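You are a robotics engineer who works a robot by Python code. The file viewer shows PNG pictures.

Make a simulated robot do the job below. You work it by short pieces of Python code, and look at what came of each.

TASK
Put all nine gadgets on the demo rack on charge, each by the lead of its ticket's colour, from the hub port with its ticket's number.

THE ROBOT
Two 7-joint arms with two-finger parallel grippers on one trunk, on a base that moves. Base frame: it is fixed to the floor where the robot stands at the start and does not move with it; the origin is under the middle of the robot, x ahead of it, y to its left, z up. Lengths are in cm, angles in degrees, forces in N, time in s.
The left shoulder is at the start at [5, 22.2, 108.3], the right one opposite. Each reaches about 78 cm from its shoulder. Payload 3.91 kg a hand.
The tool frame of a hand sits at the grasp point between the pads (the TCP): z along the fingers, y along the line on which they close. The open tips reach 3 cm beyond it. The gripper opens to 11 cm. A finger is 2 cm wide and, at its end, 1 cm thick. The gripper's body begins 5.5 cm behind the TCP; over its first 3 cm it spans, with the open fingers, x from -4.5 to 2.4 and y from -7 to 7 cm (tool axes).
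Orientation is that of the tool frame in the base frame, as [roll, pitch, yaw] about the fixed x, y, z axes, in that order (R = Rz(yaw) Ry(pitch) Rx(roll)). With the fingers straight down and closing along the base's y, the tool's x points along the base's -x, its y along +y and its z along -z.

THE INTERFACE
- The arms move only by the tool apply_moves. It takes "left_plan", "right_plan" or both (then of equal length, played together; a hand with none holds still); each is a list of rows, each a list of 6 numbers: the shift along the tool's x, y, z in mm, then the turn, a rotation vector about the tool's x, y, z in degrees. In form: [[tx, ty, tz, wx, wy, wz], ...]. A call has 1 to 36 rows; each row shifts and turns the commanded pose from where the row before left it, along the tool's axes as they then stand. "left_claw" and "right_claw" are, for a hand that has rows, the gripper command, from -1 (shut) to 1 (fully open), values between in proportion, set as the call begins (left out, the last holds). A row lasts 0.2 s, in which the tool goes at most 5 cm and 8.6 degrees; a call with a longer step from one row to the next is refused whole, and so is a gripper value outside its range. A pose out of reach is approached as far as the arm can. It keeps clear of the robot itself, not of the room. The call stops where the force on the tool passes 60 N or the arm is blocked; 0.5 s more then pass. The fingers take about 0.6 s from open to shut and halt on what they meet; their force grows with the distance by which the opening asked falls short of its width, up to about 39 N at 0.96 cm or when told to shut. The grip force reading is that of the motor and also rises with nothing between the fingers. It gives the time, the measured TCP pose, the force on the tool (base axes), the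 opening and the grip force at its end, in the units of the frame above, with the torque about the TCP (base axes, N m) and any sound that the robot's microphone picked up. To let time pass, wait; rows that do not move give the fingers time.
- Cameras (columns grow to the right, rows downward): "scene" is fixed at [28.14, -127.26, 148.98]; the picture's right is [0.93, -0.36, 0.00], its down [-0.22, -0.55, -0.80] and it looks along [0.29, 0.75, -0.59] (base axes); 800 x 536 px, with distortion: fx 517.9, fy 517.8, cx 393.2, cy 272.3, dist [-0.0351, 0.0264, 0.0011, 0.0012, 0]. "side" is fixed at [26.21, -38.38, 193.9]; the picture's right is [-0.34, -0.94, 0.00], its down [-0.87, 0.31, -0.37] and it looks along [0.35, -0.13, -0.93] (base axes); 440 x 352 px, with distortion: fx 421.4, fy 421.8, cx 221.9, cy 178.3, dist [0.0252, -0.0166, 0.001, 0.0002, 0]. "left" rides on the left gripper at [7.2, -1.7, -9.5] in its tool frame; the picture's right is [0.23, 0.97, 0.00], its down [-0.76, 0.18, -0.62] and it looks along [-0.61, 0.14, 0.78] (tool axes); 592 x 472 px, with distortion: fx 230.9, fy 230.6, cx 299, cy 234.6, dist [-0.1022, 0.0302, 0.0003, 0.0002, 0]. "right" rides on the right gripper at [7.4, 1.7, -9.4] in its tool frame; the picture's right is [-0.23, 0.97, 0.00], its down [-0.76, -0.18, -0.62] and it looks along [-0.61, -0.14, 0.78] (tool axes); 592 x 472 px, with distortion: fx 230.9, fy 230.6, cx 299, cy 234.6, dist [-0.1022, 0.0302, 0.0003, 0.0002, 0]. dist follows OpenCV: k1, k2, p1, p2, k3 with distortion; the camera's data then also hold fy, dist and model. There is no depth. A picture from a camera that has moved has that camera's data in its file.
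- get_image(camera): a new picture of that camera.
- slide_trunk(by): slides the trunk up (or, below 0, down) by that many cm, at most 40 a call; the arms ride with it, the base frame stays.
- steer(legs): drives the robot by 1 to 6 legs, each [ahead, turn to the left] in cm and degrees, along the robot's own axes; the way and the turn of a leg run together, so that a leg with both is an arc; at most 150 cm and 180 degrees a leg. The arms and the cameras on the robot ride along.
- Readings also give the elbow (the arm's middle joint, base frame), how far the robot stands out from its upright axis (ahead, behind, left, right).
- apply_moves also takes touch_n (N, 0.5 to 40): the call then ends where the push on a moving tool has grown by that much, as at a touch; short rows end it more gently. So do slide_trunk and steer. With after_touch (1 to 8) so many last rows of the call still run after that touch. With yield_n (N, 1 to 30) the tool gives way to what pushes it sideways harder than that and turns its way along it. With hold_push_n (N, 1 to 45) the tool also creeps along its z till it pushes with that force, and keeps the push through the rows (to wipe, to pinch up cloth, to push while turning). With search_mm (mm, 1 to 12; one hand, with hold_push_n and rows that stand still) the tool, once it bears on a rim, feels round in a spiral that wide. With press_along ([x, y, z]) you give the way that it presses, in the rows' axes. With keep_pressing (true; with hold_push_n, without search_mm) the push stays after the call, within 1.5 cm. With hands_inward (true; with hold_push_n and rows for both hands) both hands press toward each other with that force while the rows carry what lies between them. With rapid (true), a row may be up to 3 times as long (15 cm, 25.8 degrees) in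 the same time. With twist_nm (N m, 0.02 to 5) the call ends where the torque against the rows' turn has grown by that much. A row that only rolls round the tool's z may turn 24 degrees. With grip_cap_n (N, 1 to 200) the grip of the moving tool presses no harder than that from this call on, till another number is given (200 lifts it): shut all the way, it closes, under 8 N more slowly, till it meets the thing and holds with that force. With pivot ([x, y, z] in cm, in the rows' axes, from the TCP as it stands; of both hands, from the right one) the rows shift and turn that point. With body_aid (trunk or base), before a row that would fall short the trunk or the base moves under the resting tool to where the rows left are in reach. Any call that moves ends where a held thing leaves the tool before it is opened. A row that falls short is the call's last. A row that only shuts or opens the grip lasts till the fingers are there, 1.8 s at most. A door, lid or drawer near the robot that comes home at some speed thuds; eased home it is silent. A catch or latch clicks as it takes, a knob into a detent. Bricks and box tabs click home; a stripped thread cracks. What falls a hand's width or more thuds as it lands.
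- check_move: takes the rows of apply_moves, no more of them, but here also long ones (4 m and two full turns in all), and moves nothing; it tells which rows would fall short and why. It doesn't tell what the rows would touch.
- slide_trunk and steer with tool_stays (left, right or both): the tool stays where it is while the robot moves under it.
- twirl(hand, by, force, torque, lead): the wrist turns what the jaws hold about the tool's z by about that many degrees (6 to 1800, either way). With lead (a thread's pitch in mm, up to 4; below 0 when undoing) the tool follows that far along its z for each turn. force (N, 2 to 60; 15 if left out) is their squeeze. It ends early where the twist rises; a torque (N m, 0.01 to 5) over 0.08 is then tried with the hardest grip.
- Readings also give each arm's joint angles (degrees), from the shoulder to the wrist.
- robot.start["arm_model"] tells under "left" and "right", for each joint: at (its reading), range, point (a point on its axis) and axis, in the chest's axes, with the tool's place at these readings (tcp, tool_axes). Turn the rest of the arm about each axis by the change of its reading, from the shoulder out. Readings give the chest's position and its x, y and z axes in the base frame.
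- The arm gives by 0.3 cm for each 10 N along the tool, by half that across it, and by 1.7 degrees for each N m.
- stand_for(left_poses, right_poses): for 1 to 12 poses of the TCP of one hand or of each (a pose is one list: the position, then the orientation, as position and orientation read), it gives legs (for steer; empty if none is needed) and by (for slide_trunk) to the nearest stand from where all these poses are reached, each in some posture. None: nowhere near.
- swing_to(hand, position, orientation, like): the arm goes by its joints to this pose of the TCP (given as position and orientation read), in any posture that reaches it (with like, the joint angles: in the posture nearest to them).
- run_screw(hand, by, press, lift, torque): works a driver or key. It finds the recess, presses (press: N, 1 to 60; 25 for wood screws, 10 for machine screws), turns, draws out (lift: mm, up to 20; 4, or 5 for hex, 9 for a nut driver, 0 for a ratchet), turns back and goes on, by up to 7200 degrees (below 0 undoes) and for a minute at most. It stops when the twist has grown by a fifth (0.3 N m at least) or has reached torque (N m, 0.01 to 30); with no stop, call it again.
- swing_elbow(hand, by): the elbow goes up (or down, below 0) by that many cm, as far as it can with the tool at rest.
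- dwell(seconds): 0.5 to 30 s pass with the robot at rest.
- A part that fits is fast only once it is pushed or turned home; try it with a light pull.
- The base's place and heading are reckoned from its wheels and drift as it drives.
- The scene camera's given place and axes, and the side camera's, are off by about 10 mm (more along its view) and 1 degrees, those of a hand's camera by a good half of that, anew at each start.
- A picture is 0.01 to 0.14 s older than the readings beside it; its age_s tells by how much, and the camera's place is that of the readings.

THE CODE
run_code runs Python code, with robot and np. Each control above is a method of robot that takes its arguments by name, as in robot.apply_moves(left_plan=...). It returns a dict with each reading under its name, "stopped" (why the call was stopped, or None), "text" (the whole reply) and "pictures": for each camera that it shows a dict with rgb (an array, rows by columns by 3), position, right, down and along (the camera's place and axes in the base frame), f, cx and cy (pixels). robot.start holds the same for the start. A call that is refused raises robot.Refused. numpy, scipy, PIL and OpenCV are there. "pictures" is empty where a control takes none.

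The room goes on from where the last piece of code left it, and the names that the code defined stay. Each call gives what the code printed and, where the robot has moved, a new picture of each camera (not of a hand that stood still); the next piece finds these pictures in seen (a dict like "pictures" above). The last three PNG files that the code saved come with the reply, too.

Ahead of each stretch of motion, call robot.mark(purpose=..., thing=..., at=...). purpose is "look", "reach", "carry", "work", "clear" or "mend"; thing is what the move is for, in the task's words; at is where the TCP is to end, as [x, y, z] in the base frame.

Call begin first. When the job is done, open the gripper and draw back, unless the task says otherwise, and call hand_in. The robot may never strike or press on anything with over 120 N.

Request:
begin()

```text
The code runs in /workdir/runs/start0.
t: 0.0
left_position: [33.93, -1.55, 118.75]
left_orientation: [-180.0, 0.0, -180.0]
left_ft_force: [-0.5, 0.0, -0.2]
left_torque: [-0.05, 0.01, -0.01]
left_finger_gap: 11.0
left_finger_force: 0.0
left_joint angles: [128.7, 8.4, -81.0, 79.2, 126.9, -108.9, 80.3]
left_elbow: [27.9, 24.49, 127.23]
right_position: [15.93, -55.28, 114.84]
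right_orientation: [-180.0, 0.0, -179.9]
right_ft_force: [-0.4, -0.6, -0.1]
right_torque: [0.01, 0.01, -0.02]
right_finger_gap: 11.01
right_finger_force: 0.1
right_joint angles: [126.0, 12.0, 62.7, 92.9, 52.8, 103.5, 61.8]
right_elbow: [27.79, -30.32, 125.9]
trunk travel left (down, up): [-32.5, 15.7]
robot x, y, heading: [-0.09, 0.33, 0.1]
stands out: [38.6, 29.3, 30.8, 62.4]
chest position: [0.04, -0.05, 108.31]
chest axes: [[1.0, 0.0, 0.0], [0.0, 1.0, 0.0], [0.0, 0.0, 1.0]]
at 0 s; pictures: scene, right, left, side
```

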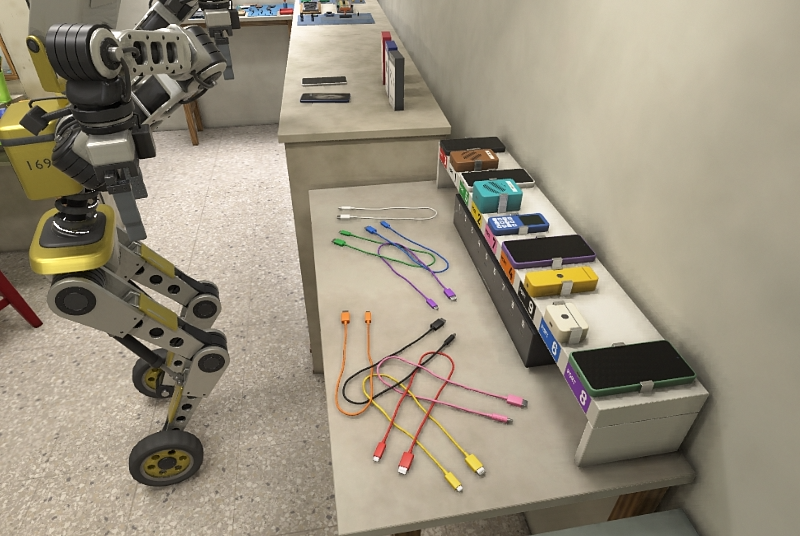

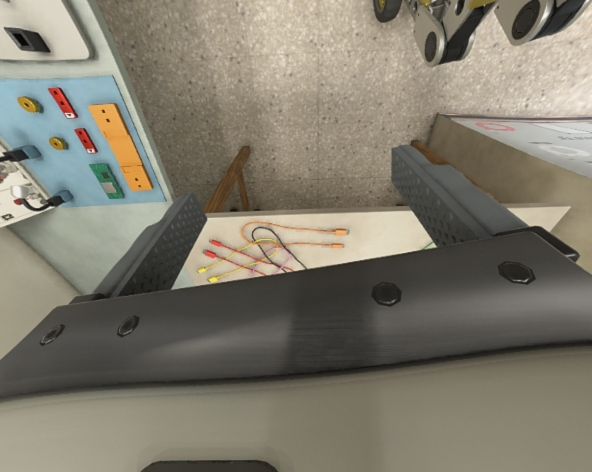

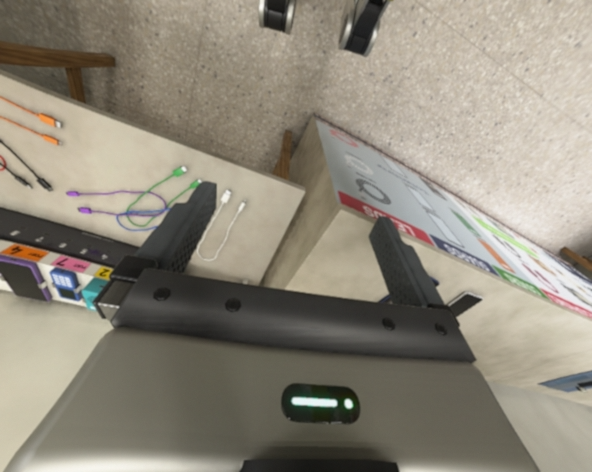

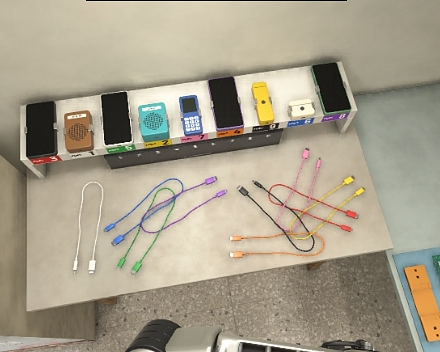

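```python
import numpy as np, cv2
from PIL import Image
print(robot.start.keys())
for k,v in robot.start.items():
    if k not in('pictures','text'): print(k,v)
for c,p in robot.start['pictures'].items():
    print(c,{k:(v if k!='rgb' else v.shape) for k,v in p.items()})
def crop(p,box,s,name):
    im=p['rgb'] if isinstance(p,dict) else p
    x0,y0,x1,y1=box
    c=cv2.resize(im[y0:y1,x0:x1],None,fx=s,fy=s,interpolation=cv2.INTER_CUBIC)
    Image.fromarray(c).save(name)
P0=robot.start['pictures']
crop(P0['side'],(0,50,400,320),4,'a.png')
crop(P0['scene'],(420,120,730,480),4,'b.png')
crop(P0['scene'],(310,190,550,500),4,'c.png')
```

```text
dict_keys(['stopped', 'text', 't', 'left_position', 'left_orientation', 'left_ft_force', 'left_torque', 'left_finger_gap', 'left_finger_force', 'left_joint angles', 'left_elbow', 'right_position', 'right_orientation', 'right_ft_force', 'right_torque', 'right_finger_gap', 'right_finger_force', 'right_joint angles', 'right_elbow', 'trunk travel left (down, up)', 'robot x, y, heading', 'stands out', 'chest position', 'chest axes', 'pictures', 'arm_model'])
stopped None
t 0.0
left_position [33.93, -1.55, 118.75]
left_orientation [-180.0, 0.0, -180.0]
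left_ft_force [-0.5, 0.0, -0.2]
left_torque [-0.05, 0.01, -0.01]
left_finger_gap 11.0
left_finger_force 0.0
left_joint angles [128.7, 8.4, -81.0, 79.2, 126.9, -108.9, 80.3]
left_elbow [27.9, 24.49, 127.23]
right_position [15.93, -55.28, 114.84]
right_orientation [-180.0, 0.0, -179.9]
right_ft_force [-0.4, -0.6, -0.1]
right_torque [0.01, 0.01, -0.02]
right_finger_gap 11.01
right_finger_force 0.1
right_joint angles [126.0, 12.0, 62.7, 92.9, 52.8, 103.5, 61.8]
right_elbow [27.79, -30.32, 125.9]
trunk travel left (down, up) [-32.5, 15.7]
robot x, y, heading [-0.09, 0.33, 0.1]
stands out [38.6, 29.3, 30.8, 62.4]
chest position [0.04, -0.05, 108.31]
chest axes [[1.0, 0.0, 0.0], [0.0, 1.0, 0.0], [0.0, 0.0, 1.0]]
arm_model {'left': {'at': [128.73, 8.4, -81.01, 79.16, 126.91, -108.95, 80.28], 'range': [[-66.0, 170.0], [-23.0, 147.0], [-147.0, 147.0], [2.0, 144.0], [-164.0, 164.0], [-115.0, 115.0], [-172.0, 172.0]], 'point': [[5.0, 15.78, 0.0], [5.0, 22.22, 0.0], [11.89, 23.53, 5.53], [28.0, 24.62, 18.84], [30.98, 16.68, 22.97], [34.1, -1.58, 29.33], [34.1, -1.58, 23.83]], 'axis': [[0.0, -1.0, 0.0], [-0.6257, 0.0, 0.7801], [-0.7717, -0.1461, -0.619], [0.6358, -0.1546, -0.7562], [-0.1596, 0.9322, -0.3248], [-0.9857, -0.1688, 0.0], [0.0, 0.0001, 1.0]], 'slides': [False, False, False, False, False, False, False], 'tcp': [34.1, -1.58, 10.33], 'tool_axes': [[-1.0, 0.0001, 0.0], [0.0001, 1.0, -0.0001], [0.0, -0.0001, -1.0]]}, 'right': {'at': [126.02, 12.04, 62.66, 92.89, 52.81, 103.48, 61.8], 'range': [[-66.0, 170.0], [-23.0, 147.0], [-147.0, 147.0], [2.0, 144.0], [-164.0, 164.0], [-115.0, 115.0], [-172.0, 172.0]], 'point': [[5.0, -15.78, 0.0], [5.0, -22.22, 0.0], [12.06, -24.09, 5.14], [27.7, -30.17, 17.64], [25.0, -38.57, 20.97], [16.01, -55.36, 25.53], [16.01, -55.36, 20.03]], 'axis':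 [[0.0, -1.0, 0.0], [0.5881, 0.0, -0.8088], [0.791, -0.2086, 0.5752], [0.4449, -0.4492, -0.7748], [-0.4593, -0.8571, 0.2332], [0.8814, -0.4724, -0.0002], [-0.0002, 0.0001, -1.0]], 'slides': [False, False, False, False, False, False, False], 'tcp': [16.01, -55.36, 6.53], 'tool_axes': [[-1.0, -0.0002, 0.0002], [-0.0002, 1.0, 0.0001], [-0.0002, 0.0001, -1.0]]}}
scene {'position': array([  28.14, -127.26,  148.98]), 'right': array([ 0.932 , -0.3624,  0.    ]), 'down': array([-0.2156, -0.5545, -0.8038]), 'along': array([ 0.2913,  0.7492, -0.5949]), 'f': 517.9, 'cx': 393.2, 'cy': 272.3, 'fy': 517.8, 'dist': array([-0.0351,  0.0264,  0.0011,  0.0012,  0.    ]), 'model': 'radial', 'age_s': 0.099, 'rgb': (536, 800, 3)}
right {'position': array([  8.52, -53.76, 124.34]), 'right': array([ 0.2262,  0.9741, -0.0015]), 'down': array([ 0.7616, -0.1759,  0.6237]), 'along': array([ 0.6073, -0.1423, -0.7817]), 'f': 230.9, 'cx': 299.0, 'cy': 234.6, 'fy': 230.6, 'dist': array([-0.1022,  0.0302,  0.0003,  0.0002,  0.    ]), 'model': 'radial', 'age_s': 0.105, 'rgb': (472, 592, 3)}
left {'position': array([ 26.79,  -3.19, 128.07]), 'right': array([-2.263e-01,  9.741e-01, -8.000e-04]), 'down': array([0.762 , 0.1775, 0.6228]), 'along': array([ 0.6067,  0.1404, -0.7825]), 'f': 230.9, 'cx': 299.0, 'cy': 234.6, 'fy': 230.6, 'dist': array([-0.1022,  0.0302,  0.0003,  0.0002,  0.    ]), 'model': 'radial', 'age_s': 0.114, 'rgb': (472, 592, 3)}
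side {'position': array([ 26.21, -38.38, 193.9 ]), 'right': array([-0.3373, -0.9414,  0.    ]), 'down': array([-0.8735,  0.313 , -0.3728]), 'along': array([ 0.351 , -0.1257, -0.9279]), 'f': 421.4, 'cx': 221.9, 'cy': 178.3, 'fy': 421.8, 'dist': array([ 0.0252, -0.0166,  0.001 ,  0.0002,  0.    ]), 'model': 'radial', 'age_s': 0.095, 'rgb': (352, 440, 3)}
at 0 s; pictures: a.png, b.png, c.png
```

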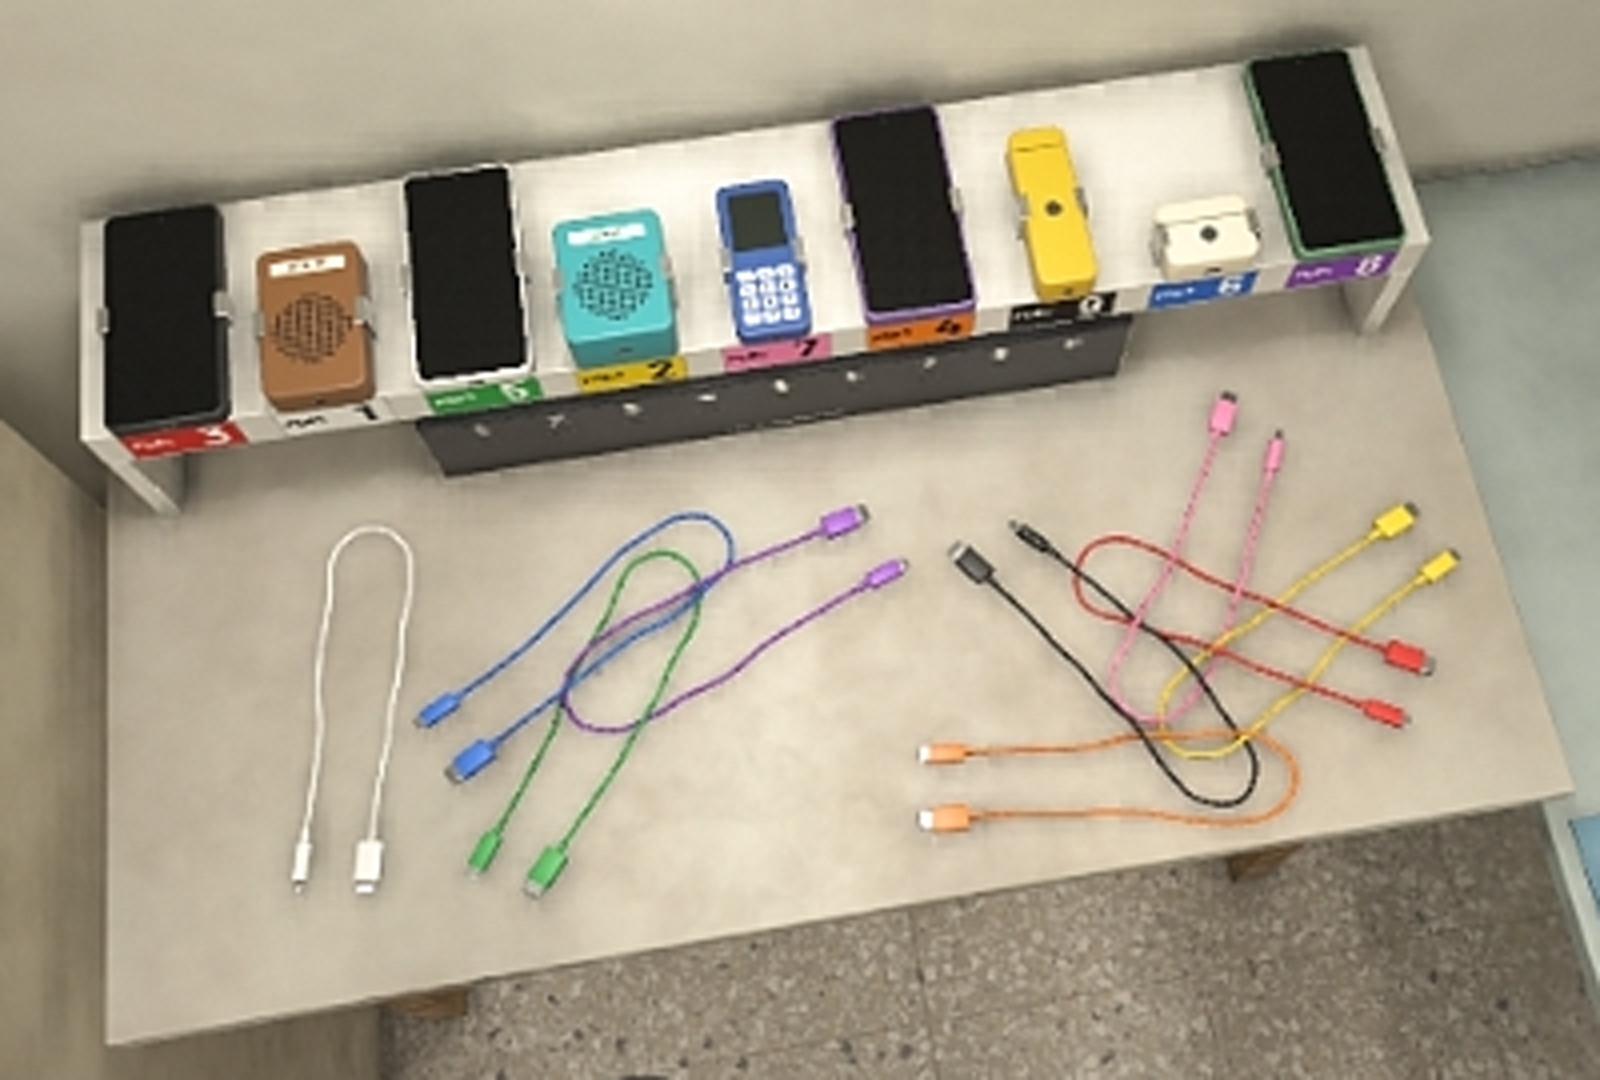

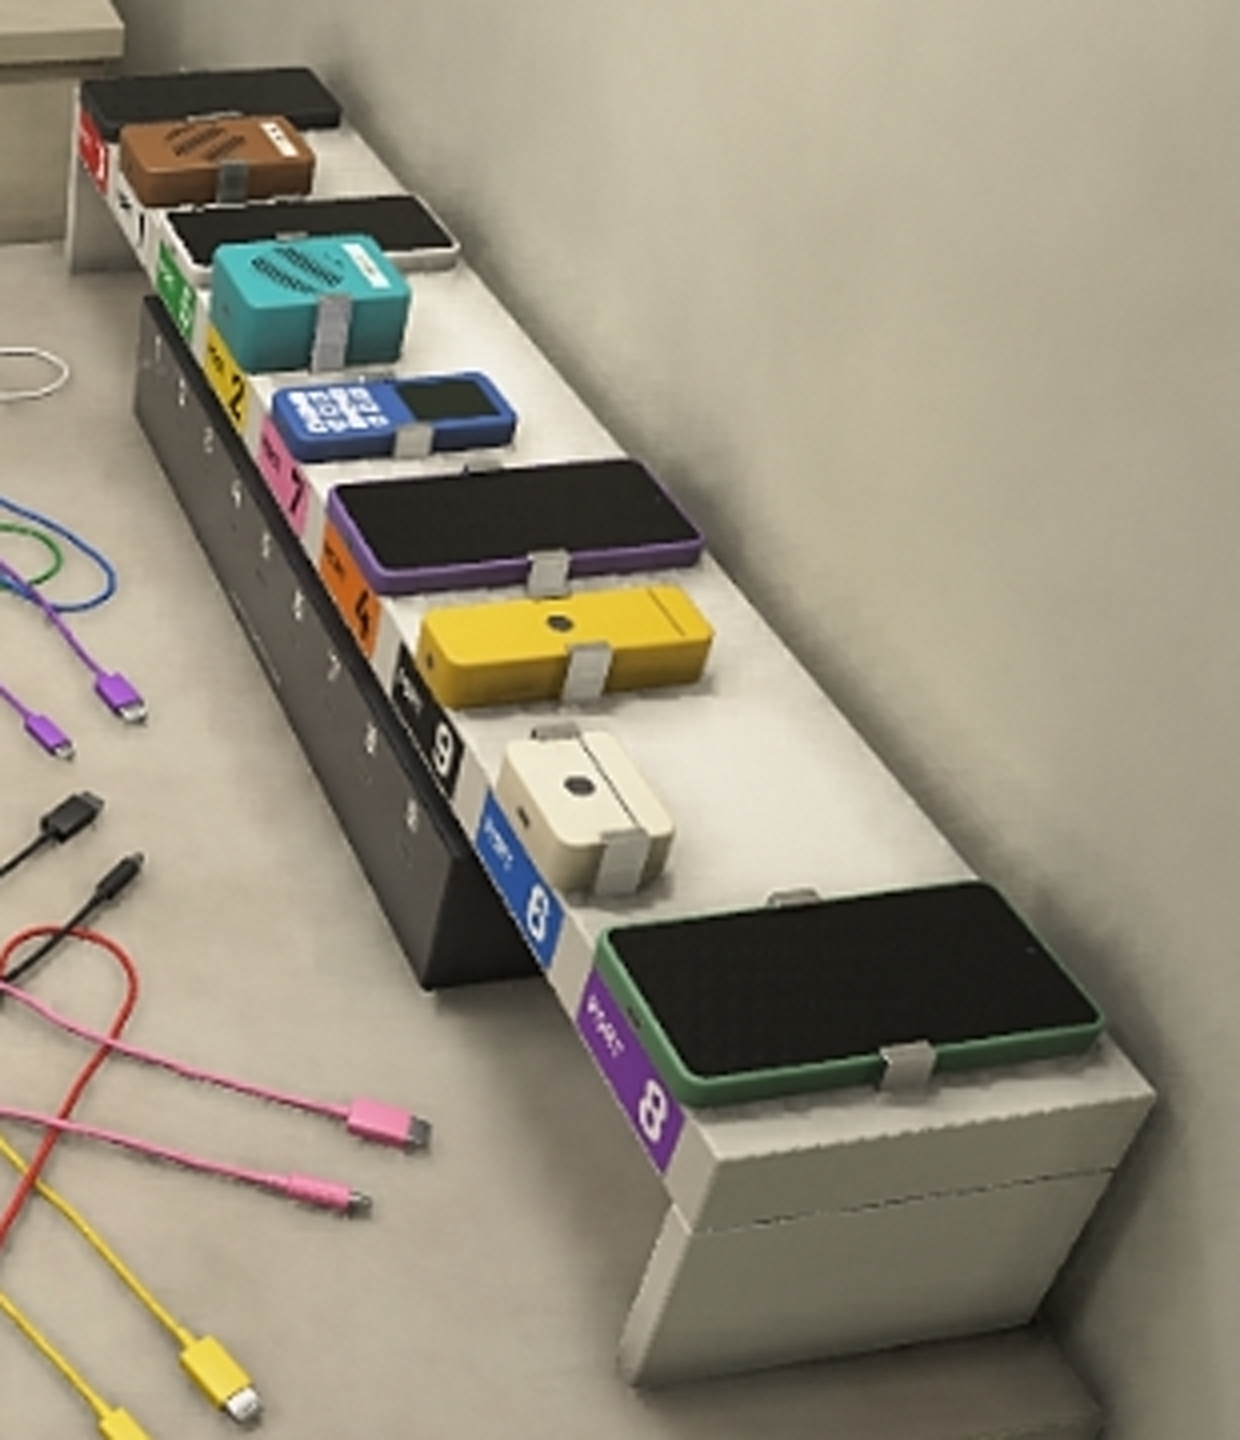

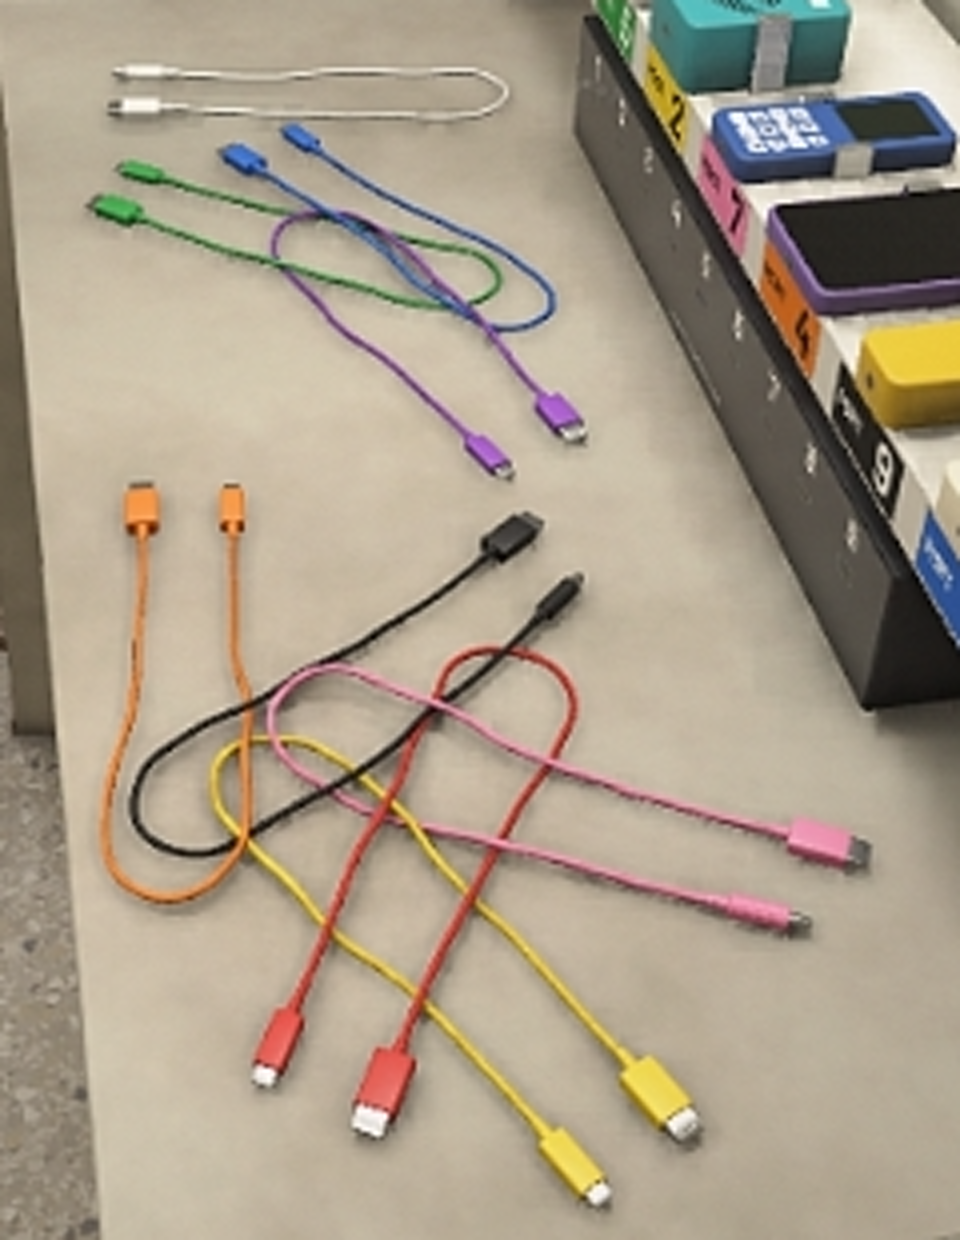

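```python
from scipy.spatial.transform import Rotation as Rot
from scipy.optimize import least_squares
def camR(p): return np.array([p['right'],p['down'],p['along']])
def K(p): return np.array([[p['f'],0,p['cx']],[0,p['fy'],p['cy']],[0,0,1]])
def ray(p,uv):
    u=cv2.undistortPointsIter(np.array([[uv]],float),K(p),np.array(p['dist'],float),None,None,(cv2.TERM_CRITERIA_COUNT|cv2.TERM_CRITERIA_EPS,100,1e-9))[0,0]
    d=camR(p).T@np.array([u[0],u[1],1]); return np.array(p['position'],float),d/np.linalg.norm(d)
def proj(p,X):
    X=np.atleast_2d(np.array(X,float)); c=(X-p['position'])@camR(p).T
    x=c[:,0]/c[:,2];y=c[:,1]/c[:,2];k1,k2,p1,p2,k3=p['dist'];r2=x*x+y*y
    f=1+k1*r2+k2*r2**2+k3*r2**3
    xd=x*f+2*p1*x*y+p2*(r2+2*x*x); yd=y*f+p1*(r2+2*y*y)+2*p2*x*y
    return np.stack([p['f']*xd+p['cx'],p['fy']*yd+p['cy']],1)
def tri(obs):
    A=np.zeros((3,3));b=np.zeros(3)
    rs=[ray(p,uv) for p,uv in obs]
    for o,d in rs:
        M=np.eye(3)-np.outer(d,d);A+=M;b+=M@o
    X=np.linalg.solve(A,b)
    return X,[np.linalg.norm(np.cross(X-o,d)) for o,d in rs]
def onz(p,uv,z):
    o,d=ray(p,uv);return o+d*(z-o[2])/d[2]
np.set_printoptions(precision=2,suppress=True,linewidth=160)
def sa(x,y): return ((x+.5)/4-.5,(y+.5)/4-.5+50)
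def sb(x,y): return ((x+.5)/4-.5+420,(y+.5)/4-.5+120)
def sc(x,y): return ((x+.5)/4-.5+310,(y+.5)/4-.5+190)
pts={
'whA':(sa(369,860),sc(140,106)),'whS':(sa(302,860),sc(146,72)),
'grA':(sa(548,866),sc(118,208)),'grS':(sa(485,850),sc(143,172)),
'blA':(sa(474,757),sc(245,158)),'blS':(sa(438,708),sc(300,138)),
'puA':(sa(842,522),sc(559,412)),'puS':(sa(885,573),sc(487,452)),
'orA':(sa(952,817),sc(142,508)),'orS':(sa(948,753),sc(232,510)),
'bkA':(sa(975,564),sc(508,538)),'bkS':(sa(1032,538),sc(558,598)),
'piA':(sa(1222,418),sc(820,842)),'piS':(sa(1274,455),sc(757,912)),
'yeA':(sa(1394,521),sc(657,1090)),'yeS':(sa(1439,566),sc(570,1160)),
'reA':(sa(1406,656),sc(385,1078)),'reS':(sa(1385,713),sc(279,1038)),
'hubBR':(sa(1117,375),sb(427,990)),'hubBL':(sa(444,476),sb(136,412)),'hubTL':(sa(416,423),sb(146,297)),
'rackFRtop':(sa(1428,236),sb(718,1160)),'rackBRtop':(sa(1364,46),sb(1155,1095)),'rackFRbot':(sa(1376,333),sb(635,1385)),
'rackFLtop':(sa(80,440),sb(75,88)),
'tabFL':(sa(107,1045),(309,190)),
'torchbtn':(sa(1053,208),sb(560,623)),'budsbtn':(sa(1210,233),sb(578,785)),
'torchport':(sa(1068,291),sb(430,661)),'budsport':(sa(1213,270),sb(523,817)),'tealport':(sa(625,350),sb(226,310)),
'n9':(sa(1073,343),sb(411,815)),'n8':(sa(1000,354),sb(371,738)),'n5':(sa(781,386),sb(265,545)),'n1':(sa(483,430),sb(158,348)),
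}
T0={}
for k,(a,b) in pts.items():
    X,e=tri([(P0['side'],a),(P0['scene'],b)]);T0[k]=X;print(k,X,np.round(e,2))
crop(P0['left'],(0,60,320,340),4,'a.png')
crop(P0['right'],(160,190,460,310),5,'b.png')
```

```text
whA [ 58.35 -12.56  79.84] [0.68 0.68]
whS [59.97 -8.34 79.81] [0.77 0.77]
grA [ 53.72 -23.74  79.81] [0.52 0.52]
grS [ 56.35 -20.    79.57] [0.61 0.61]
blA [ 62.8  -20.92  79.66] [0.62 0.62]
blS [ 67.12 -19.37  79.31] [0.59 0.59]
puA [ 70.61 -50.56  79.09] [0.32 0.32]
puS [ 65.71 -52.17  79.07] [0.23 0.23]
orA [ 47.37 -50.44  79.62] [0.23 0.23]
orS [ 51.7  -51.79  79.21] [0.22 0.22]
bkA [ 64.06 -58.54  78.99] [0.11 0.11]
bkS [ 64.57 -63.2   78.87] [0.1 0.1]
piA [ 68.83 -80.36  78.33] [0.02 0.02]
piS [ 64.51 -82.67  78.48] [0.18 0.18]
yeA [ 56.62 -88.66  78.65] [0.22 0.22]
yeS [ 52.25 -90.13  78.72] [0.3 0.3]
reA [ 46.95 -84.71  79.16] [0.2 0.2]
reS [ 43.75 -81.53  79.07] [0.15 0.15]
hubBR [ 75.02 -74.38  78.13] [0.05 0.05]
hubBL [ 84.66 -24.    78.47] [0.64 0.64]
hubTL [ 84.77 -24.21  87.07] [0.48 0.48]
rackFRtop [ 71.71 -94.71  91.37] [0.33 0.33]
rackBRtop [ 88.37 -97.89  90.91] [0.07 0.07]
rackFRbot [ 71.56 -94.66  77.78] [0.12 0.12]
rackFLtop [88.66 -3.89 92.36] [0.95 0.95]
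tabFL [52.93  6.1  79.42] [1.04 1.04]
torchbtn [ 81.53 -70.13  94.49] [0.18 0.18]
budsbtn [ 75.91 -79.37  94.5 ] [0.03 0.03]
torchport [ 75.79 -69.05  93.22] [0.17 0.17]
budsport [ 73.87 -78.96  93.11] [0.04 0.04]
tealport [ 81.33 -39.48  94.45] [0.51 0.51]
n9 [ 75.54 -70.19  85.24] [0.11 0.11]
n8 [ 76.56 -64.9   85.32] [0.21 0.21]
n5 [ 79.49 -49.21  85.58] [0.35 0.35]
n1 [ 83.47 -28.36  85.79] [0.6 0.6]
at 0 s; pictures: a.png, b.png
```

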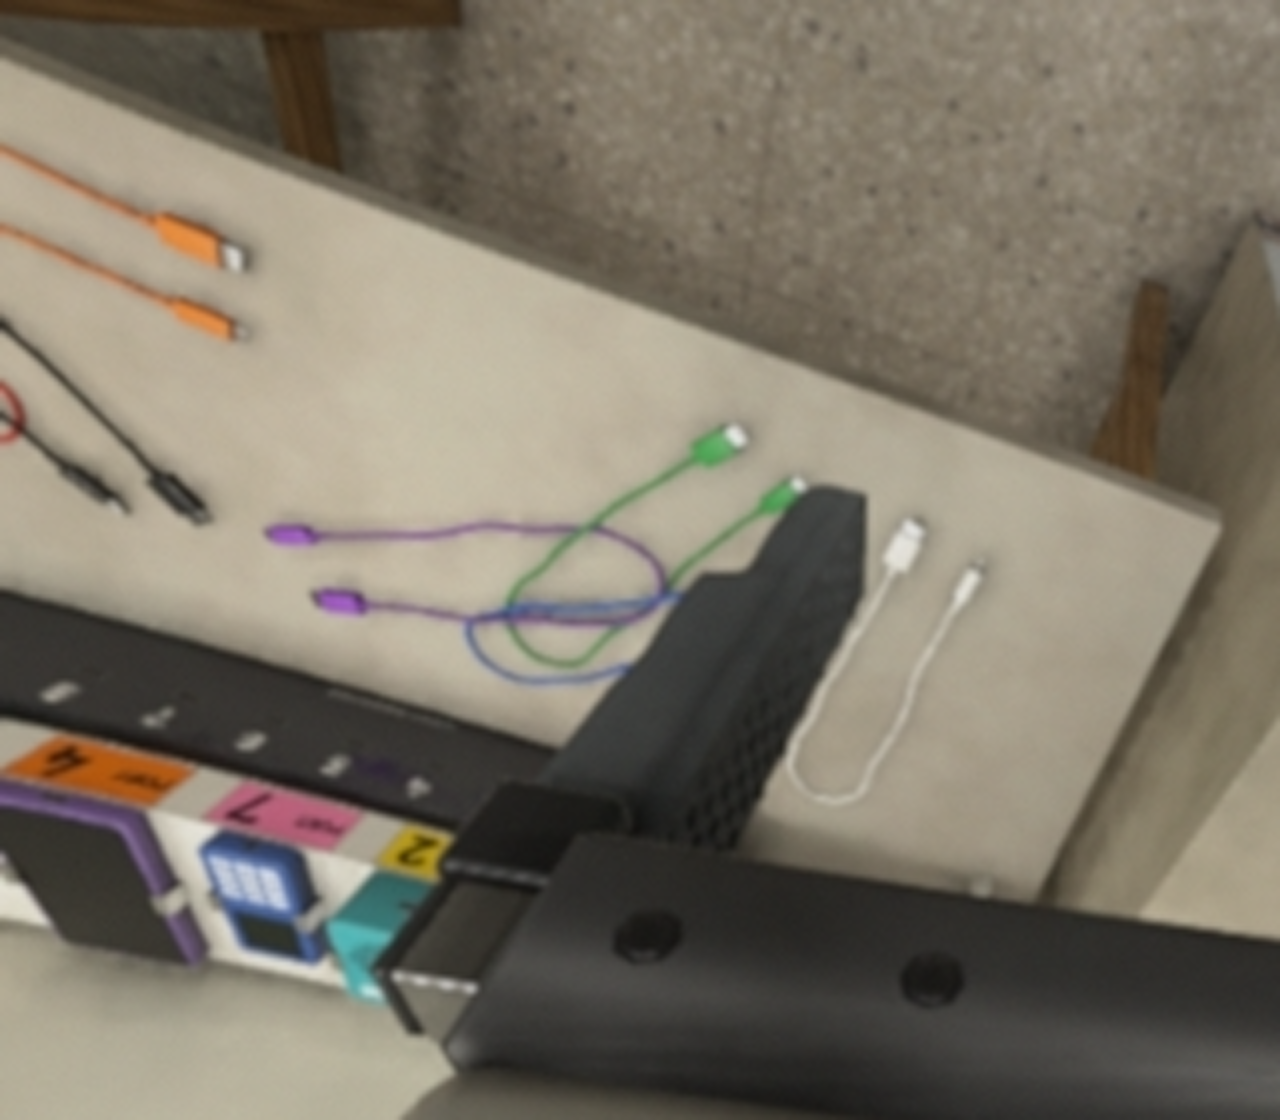

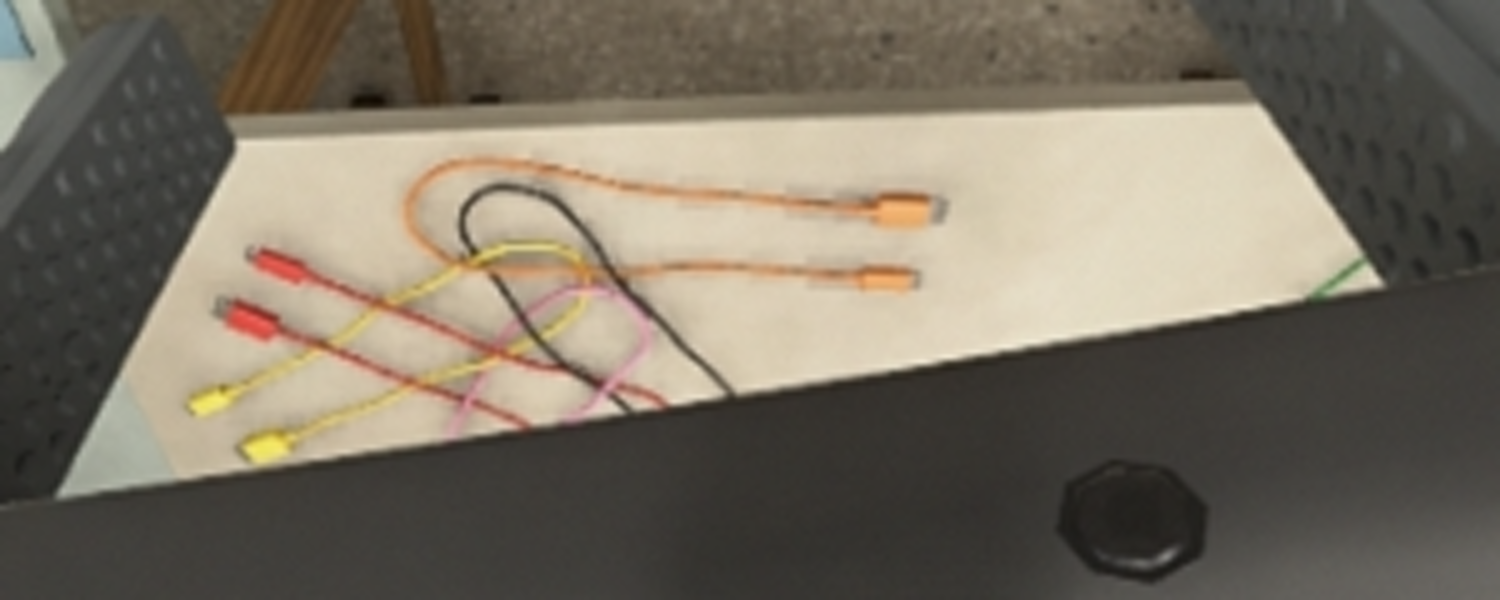

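```python
def avg(cam,n=6):
    ims=[]
    for i in range(n):
        r=robot.get_image(camera=cam); p=r['pictures'][cam]; ims.append(p['rgb'].astype(np.float32))
    q=dict(p); q['f32']=np.mean(ims,0); q['rgb']=np.clip(q['f32']+.5,0,255).astype(np.uint8); q['sd']=np.std(ims,0).mean(); q['r']=r
    return q
S0={c:avg(c,8) for c in['scene','side','left','right']}
print({c:S0[c]['sd'] for c in S0}, S0['scene']['r']['text'])
def gam(im,g): return (255*(im.astype(np.float32)/255)**g).clip(0,255).astype(np.uint8)
crop(S0['scene'],(0,0,280,270),5,'a.png')
crop(gam(S0['scene']['f32'],0.55),(445,185,565,375),7,'b.png')
crop(gam(S0['side']['f32'],0.6),(95,115,295,175),8,'c.png')
```

```text
{'scene': np.float32(0.69039994), 'side': np.float32(0.6906387), 'left': np.float32(4.319909), 'right': np.float32(4.816736)} taken
at 0 s; pictures: a.png, b.png, c.png
```

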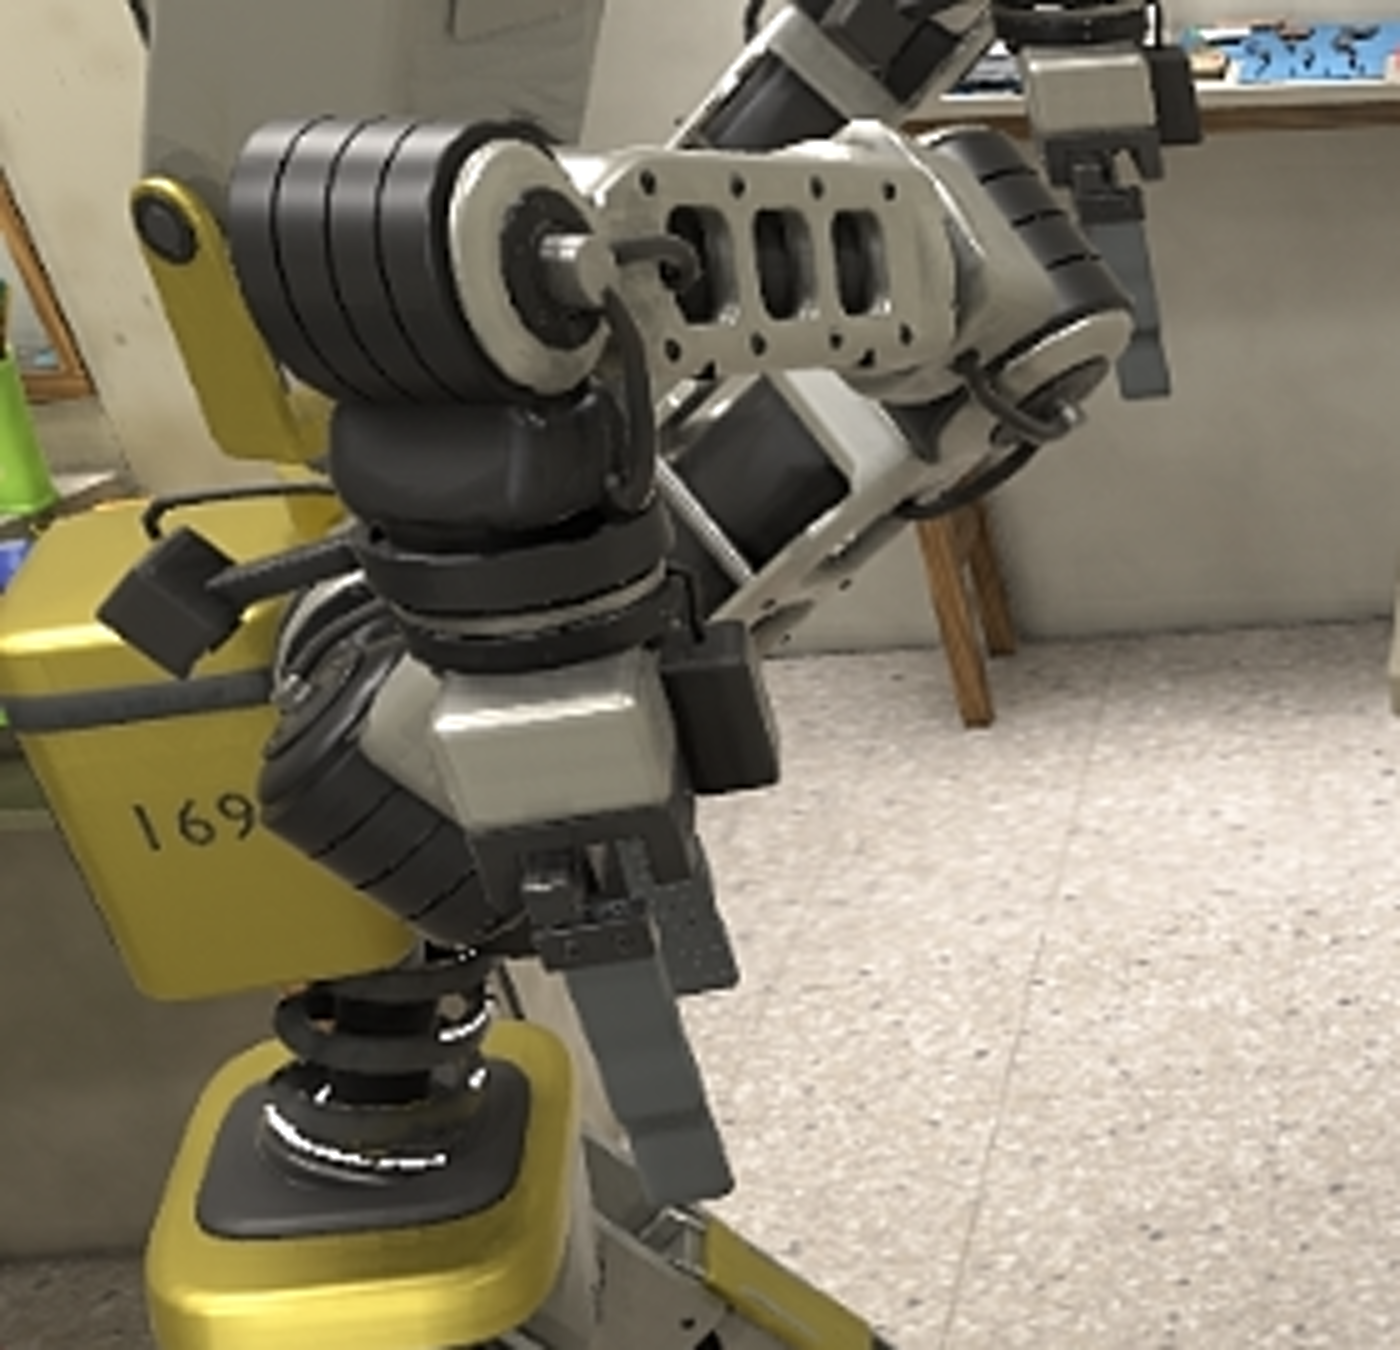

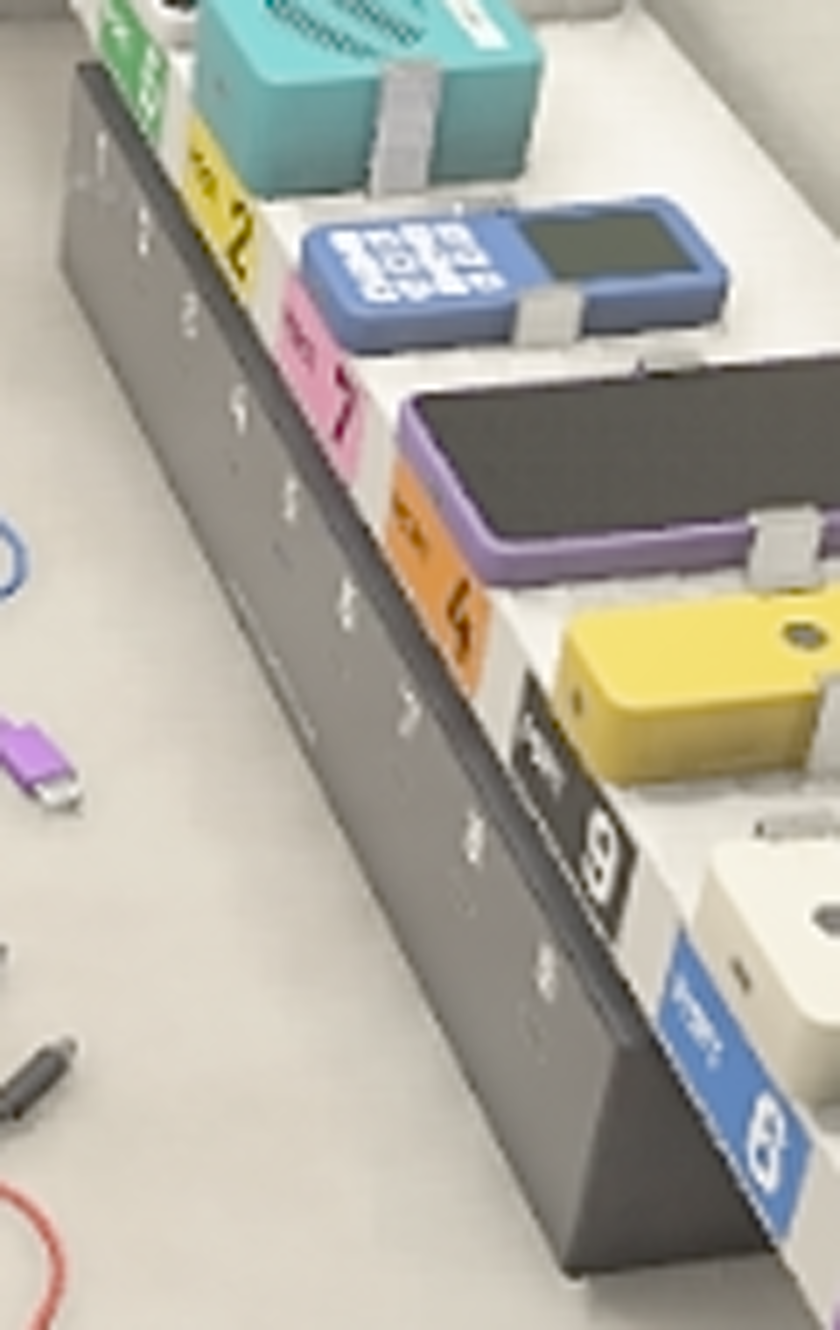

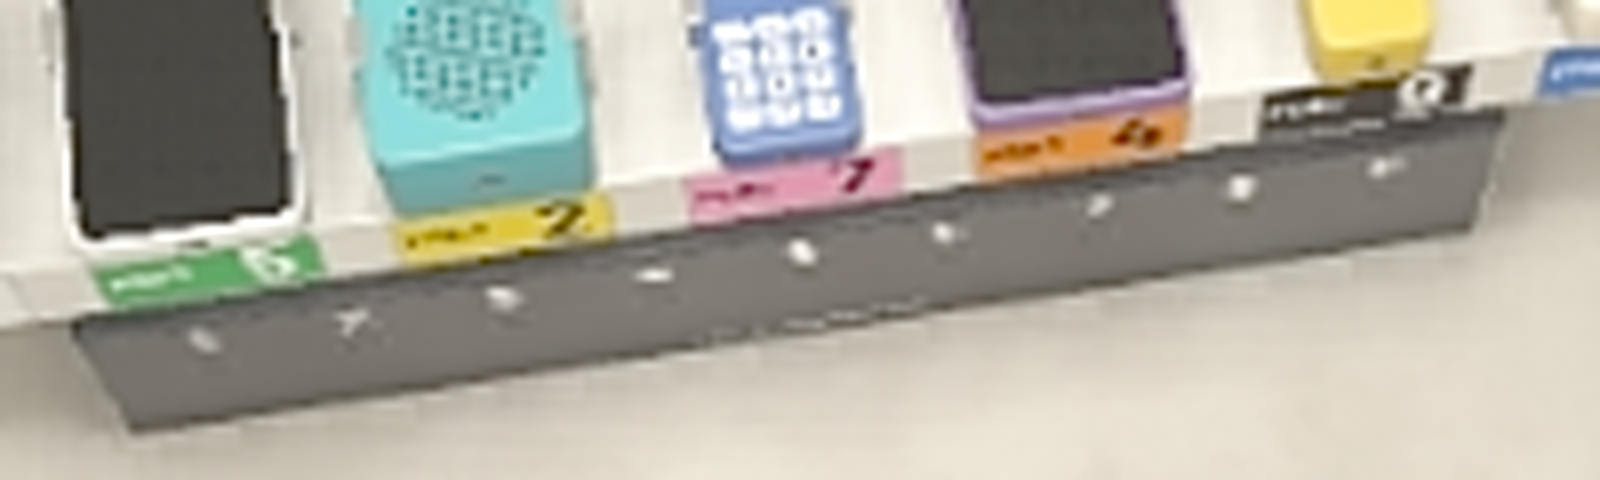

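```python
AM=robot.start['arm_model']
def rv(a,t): return Rot.from_rotvec(np.array(a)*t).as_matrix()
def rod(a,t):
    x,y,z=a;Kk=np.array([[0,-z,y],[z,0,-x],[-y,x,0]]);return np.eye(3)+np.sin(t)*Kk+(1-np.cos(t))*Kk@Kk
MD={h:dict(at=np.array(AM[h]['at']),pt=np.array(AM[h]['point']),ax=np.array(AM[h]['axis'])/np.linalg.norm(AM[h]['axis'],axis=1)[:,None],tcp=np.array(AM[h]['tcp']),R=Rot.from_matrix(np.array(AM[h]['tool_axes']).T).as_matrix(),rng=np.array(AM[h]['range'])) for h in AM}
def fk(h,q,full=False):
    m=MD[h];R=np.eye(3);t=np.zeros(3);P=[];A=[]
    for i in range(7):
        P.append(R@m['pt'][i]+t);A.append(R@m['ax'][i])
        Ri=rod(m['ax'][i],np.radians(q[i]-m['at'][i]))
        t=t+R@(m['pt'][i]-Ri@m['pt'][i]);R=R@Ri
    p=R@m['tcp']+t;Rt=R@m['R']
    return (p,Rt,np.array(P),np.array(A)) if full else (p,Rt)
def ik(h,p,R,q0,it=60,cen=0.15):
    m=MD[h];q=np.array(q0,float);lo,hi=m['rng'].T;mid=(lo+hi)/2;hw=(hi-lo)/2
    for k in range(it):
        pp,Rt,P,A=fk(h,q,True)
        e=np.r_[(p-pp)/20,Rot.from_matrix(R@Rt.T).as_rotvec()]
        J=np.vstack([np.cross(A,pp-P).T/20,A.T])
        Ji=J.T@np.linalg.inv(J@J.T+1e-3*np.eye(6))
        g=-((q-mid)/hw)**5
        dq=Ji@e+(np.eye(7)-np.linalg.pinv(J)@J)@g*cen*(k<it-8)
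        n=np.abs(dq).max()
        if n>.3:dq*=.3/n
        q=np.clip(q+np.degrees(dq),lo,hi)
    pp,Rt,P,A=fk(h,q,True)
    return q,np.linalg.norm(p-pp)+20*np.linalg.norm(Rot.from_matrix(R@Rt.T).as_rotvec()),np.min(np.minimum(q-lo,hi-q)),P[3]
def Rz(a): return rod([0,0,1],np.radians(a))
def Rtool(yaw,tilt):
    t=np.radians(tilt)
    return Rz(yaw)@np.array([[-np.cos(t),0,-np.sin(t)],[0,1,0],[np.sin(t),0,-np.cos(t)]]).T
# table frame
HC=np.array([79.8,-49.2,78.3]);TH=-10.8
def totab(X): return Rz(TH).T@(np.array(X)-HC)
def frtab(X): return Rz(TH)@np.array(X,float)+HC
tips={'whA':(367,888),'whS':(299,888),'grA':(534,890),'grS':(474,873),'blA':(450,776),'blS':(416,724),'puA':(867,511),'puS':(907,564),'orA':(921,819),'orS':(920,754),'bkA':(955,545),'bkS':(1011,523),'piA':(1229,393),'piS':(1279,430),'yeA':(1417,506),'yeS':(1458,553),'reA':(1434,667),'reS':(1410,721)}
PL={}
for k in tips:
    a=onz(P0['side'],pts[k][0],79);b=onz(P0['side'],sa(*tips[k]),79);d=b-a
    PL[k]=(totab(T0[k]),np.degrees(np.arctan2(d[1],d[0]))-TH);print(k,PL[k][0],round(PL[k][1]))
for k in ['n1','n5','n8','n9','torchport','budsport','tealport','rackFRtop','rackFLtop','tabFL']: print(k,totab(T0[k]))
def tcp_for(pl,yaw,tilt):
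    R=Rtool(yaw,tilt);return np.array(pl)-R@np.array([0.7,0,2.7]),R
def test(h,pl,yaw,tilt,D,Hh,q0,v0=0):
    p,R=tcp_for(pl,yaw,tilt);p=p+np.array([D,-v0,78.3-Hh])
    return ik(h,p,R,q0)
QN={'left':[60,30,-40,90,130,-60,20],'right':[60,30,40,90,-130,-60,-20]}
for h in QN:
    for v in (40,20,0,-20,-40):
        for z in(5,15):
            q,e,mg,el=test(h,[-2,v,z],0,35,62,112,QN[h]);print(h,v,z,q.round(),round(e,2),round(mg),el.round())
```

```text
whA [-27.93  31.97   1.54] 174
whS [-27.13  36.42   1.51] 173
grA [-30.39  20.13   1.51] 144
grS [-28.51  24.29   1.27] 150
blA [-22.    24.6    1.36] 122
blS [-18.04  26.93   1.01] 120
puA [-8.78 -3.06  0.79] -73
puS [-13.28  -5.56   0.77] -75
orA [-31.62  -7.3    1.32] 85
orS [-27.12  -7.81   0.91] 83
bkA [-13.71 -12.12   0.69] 35
bkS [-12.33 -16.61   0.57] 43
piA [ -4.93 -32.66   0.03] -27
piS [ -8.75 -35.74   0.18] -24
yeA [-15.38 -43.11   0.35] -66
yeS [-19.39 -45.36   0.42] -65
reA [-25.62 -41.04   0.86] -122
reS [-29.35 -38.51   0.77] -118
n1 [-0.3  21.16  7.49]
n5 [-0.3  -0.07  7.28]
n8 [ -0.24 -16.03   7.02]
n9 [ -0.25 -21.41   6.94]
torchport [ -0.22 -20.25  14.92]
budsport [ -0.25 -30.35  14.81]
tealport [-0.32  9.83 16.15]
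rackFRtop [  0.58 -46.22  13.07]
rackFLtop [ 0.21 46.17 14.06]
tabFL [-36.75  49.28   1.12]
left 40 5 [ 56.  58. -59.  79.  61. -55.  21.] 0.0 60 [20. 46. -9.]
left 40 15 [ 70.  61. -62.  83.  67. -66.  20.] 0.0 49 [20. 47. -5.]
left 20 5 [ 66.  40. -74.  89.  44. -66.  53.] 0.0 49 [27. 40. -9.]
left 20 15 [ 81.  42. -78.  93.  56. -74.  53.] 0.0 41 [28. 41. -3.]
left 0 5 [ 73.   9. -85.  72.  41. -73.  69.] 0.0 32 [33. 25. -9.]
left 0 15 [ 88.  10. -88.  76.  55. -78.  69.] 0.0 33 [35. 26. -1.]
left -20 5 [ 79. -23. -83.   2.  53. -49.  43.] 24.55 0 [31.  9. -5.]
left -20 15 [ 88. -23. -85.  10.  55. -68.  55.] 26.14 0 [32.  9. -1.]
left -40 5 [  75.  -23. -100.    2.   51.  -70.   73.] 61.75 0 [31.  9. -7.]
left -40 15 [ 88. -23. -96.   2.  60. -74.  69.] 60.37 0 [32.  9. -1.]
right 40 5 [ 64. -23.  -6.  19. -45. -79.  65.] 63.78 0 [ 30. -10. -10.]
right 40 15 [ 77. -23. -11.  19. -29. -85.  64.] 60.9 0 [ 32. -10.  -4.]
right 20 5 [105. -23. -44.   2.  37. -24.  27.] 59.5 0 [31. -9.  8.]
right 20 15 [ 83. -23. -69.  28.  35. -78.  60.] 14.49 0 [32. -9. -3.]
right 0 5 [ 49.  -3. -45.  72.   8. -84.  44.] 0.0 20 [ 28. -19. -18.]
right 0 15 [ 60.  -2. -45.  76.  16. -96.  44.] 0.0 19 [ 32. -20. -13.]
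right -20 5 [ 33.   5. -10.  89.   5. -87.   9.] 0.0 28 [ 23. -25. -24.]
right -20 15 [  44.    2.   -7.   93.    3. -102.    7.] 0.0 13 [ 27. -23. -20.]
right -40 5 [ 56. -11.  58.  79. -23. -81. -52.] 0.0 12 [ 30. -18. -16.]
right -40 15 [ 73. -15.  67.  83. -41. -87. -58.] 0.0 8 [ 33. -16.  -8.]
at 0 s; pictures: none, as the robot has not moved
```

```python
def ony(p,uv,y):
    o,d=ray(p,uv);return o+d*(y-o[1])/d[1]
s=P0['scene']
print('wheel',onz(s,(165,487),0),ony(s,(165,462),-22),'knee',ony(s,(229,352),-15),ony(s,(229,352),-10),'hip',ony(s,(118,232),-8),'chest',ony(s,(90,185),-8))
print('leg foot',onz(P0['right'],(245,148),0),totab(onz(P0['right'],(245,148),0)),totab(onz(P0['left'],(288,131),0)),totab(onz(P0['left'],(112,62),0)))
QN={'left':[66,40,-74,89,44,-66,53],'right':[66,40,74,89,-44,-66,-53]}
def test2(h,pl,yaw,tilt,D,Hh,hd=0,v0=0):
    p,R=tcp_for(pl,yaw,tilt);p=Rz(-hd)@(p+np.array([D,-v0,78.3-Hh]));R=Rz(-hd)@R
    best=None
    for j7 in (0,-110,110):
        q0=np.array(QN[h],float);q0[6]=j7
        r=ik(h,p,R,q0,it=40)
        if r[1]<.2 and(best is None or r[2]>best[2]):best=r
    return best
port={'wh':1,'ye':2,'re':3,'or':4,'gr':5,'bl':6,'pi':7,'pu':8,'bk':9}
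slot={'re':0,'wh':1,'gr':2,'ye':3,'pi':4,'or':5,'bk':6,'bl':7,'pu':8}
D=57
for c in port:
    for h in('left','right'):
        out=[]
        for hd in(-15,0,15):
            a=test2(h,[*PL[c+'A'][0][:2],.5],PL[c+'A'][1],35,D,112,hd);b=test2(h,[-2,(5-port[c])*5.33,5],0,35,D,112,hd);g=test2(h,[-2,(4-slot[c])*10.1,15],0,35,D,112,hd)
            out.append('%4s %3s %3s'%tuple('-' if r is None else int(r[2]) for r in(a,b,g)))
        print(c,h[0],' | '.join(out))
```

```text
wheel [ -6.09 -18.67   0.  ] [ -2.16 -22.    15.97] knee [ 22.53 -15.    45.36] [ 22.28 -10.    40.74] hip [ 4.95 -8.   84.79] chest [ 2.89 -8.   97.45]
leg foot [ 40.38 -91.22   0.  ] [-30.85 -48.66 -78.3 ] [-29.38  42.64 -78.3 ] [-26.74 -45.87 -78.3 ]
wh l   21  27  27 |   14  40  39 |   13  48  47
wh r    -   -   - |    -   -   - |    -   4   -
ye l    -  28  27 |    -  42  34 |    -  41  33
ye r   18   -   - |   19   -   6 |   18   9   6
re l    -  30  37 |    -  40  48 |    -  33  52
re r    4   -   - |    4   5   - |    4  13   -
or l   11  34  26 |    -  38  17 |    -  24   -
or r    -   -  14 |    -  10   7 |    -  15   2
gr l   17  31  23 |   17  36  37 |   16  15  42
gr r    -   6   - |    -  14   - |    -  17   5
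bl l    8  30   - |    2  26   - |    -   4   -
bl r    -  11  15 |    -  17   8 |    8  18   7
pi l    -  30  27 |    -  15  32 |    -   -  16
pi r   19  14   6 |   19  19   9 |   25  18   3
pu l   40  26   - |   48   2   - |   26   -   -
pu r    -  17  17 |    0  21  10 |    0  18  17
bk l    9  13  18 |    1   -   - |    -   -   -
bk r   23  19  15 |   23  22   6 |   12  18   4
at 0 s; pictures: none, as the robot has not moved
```

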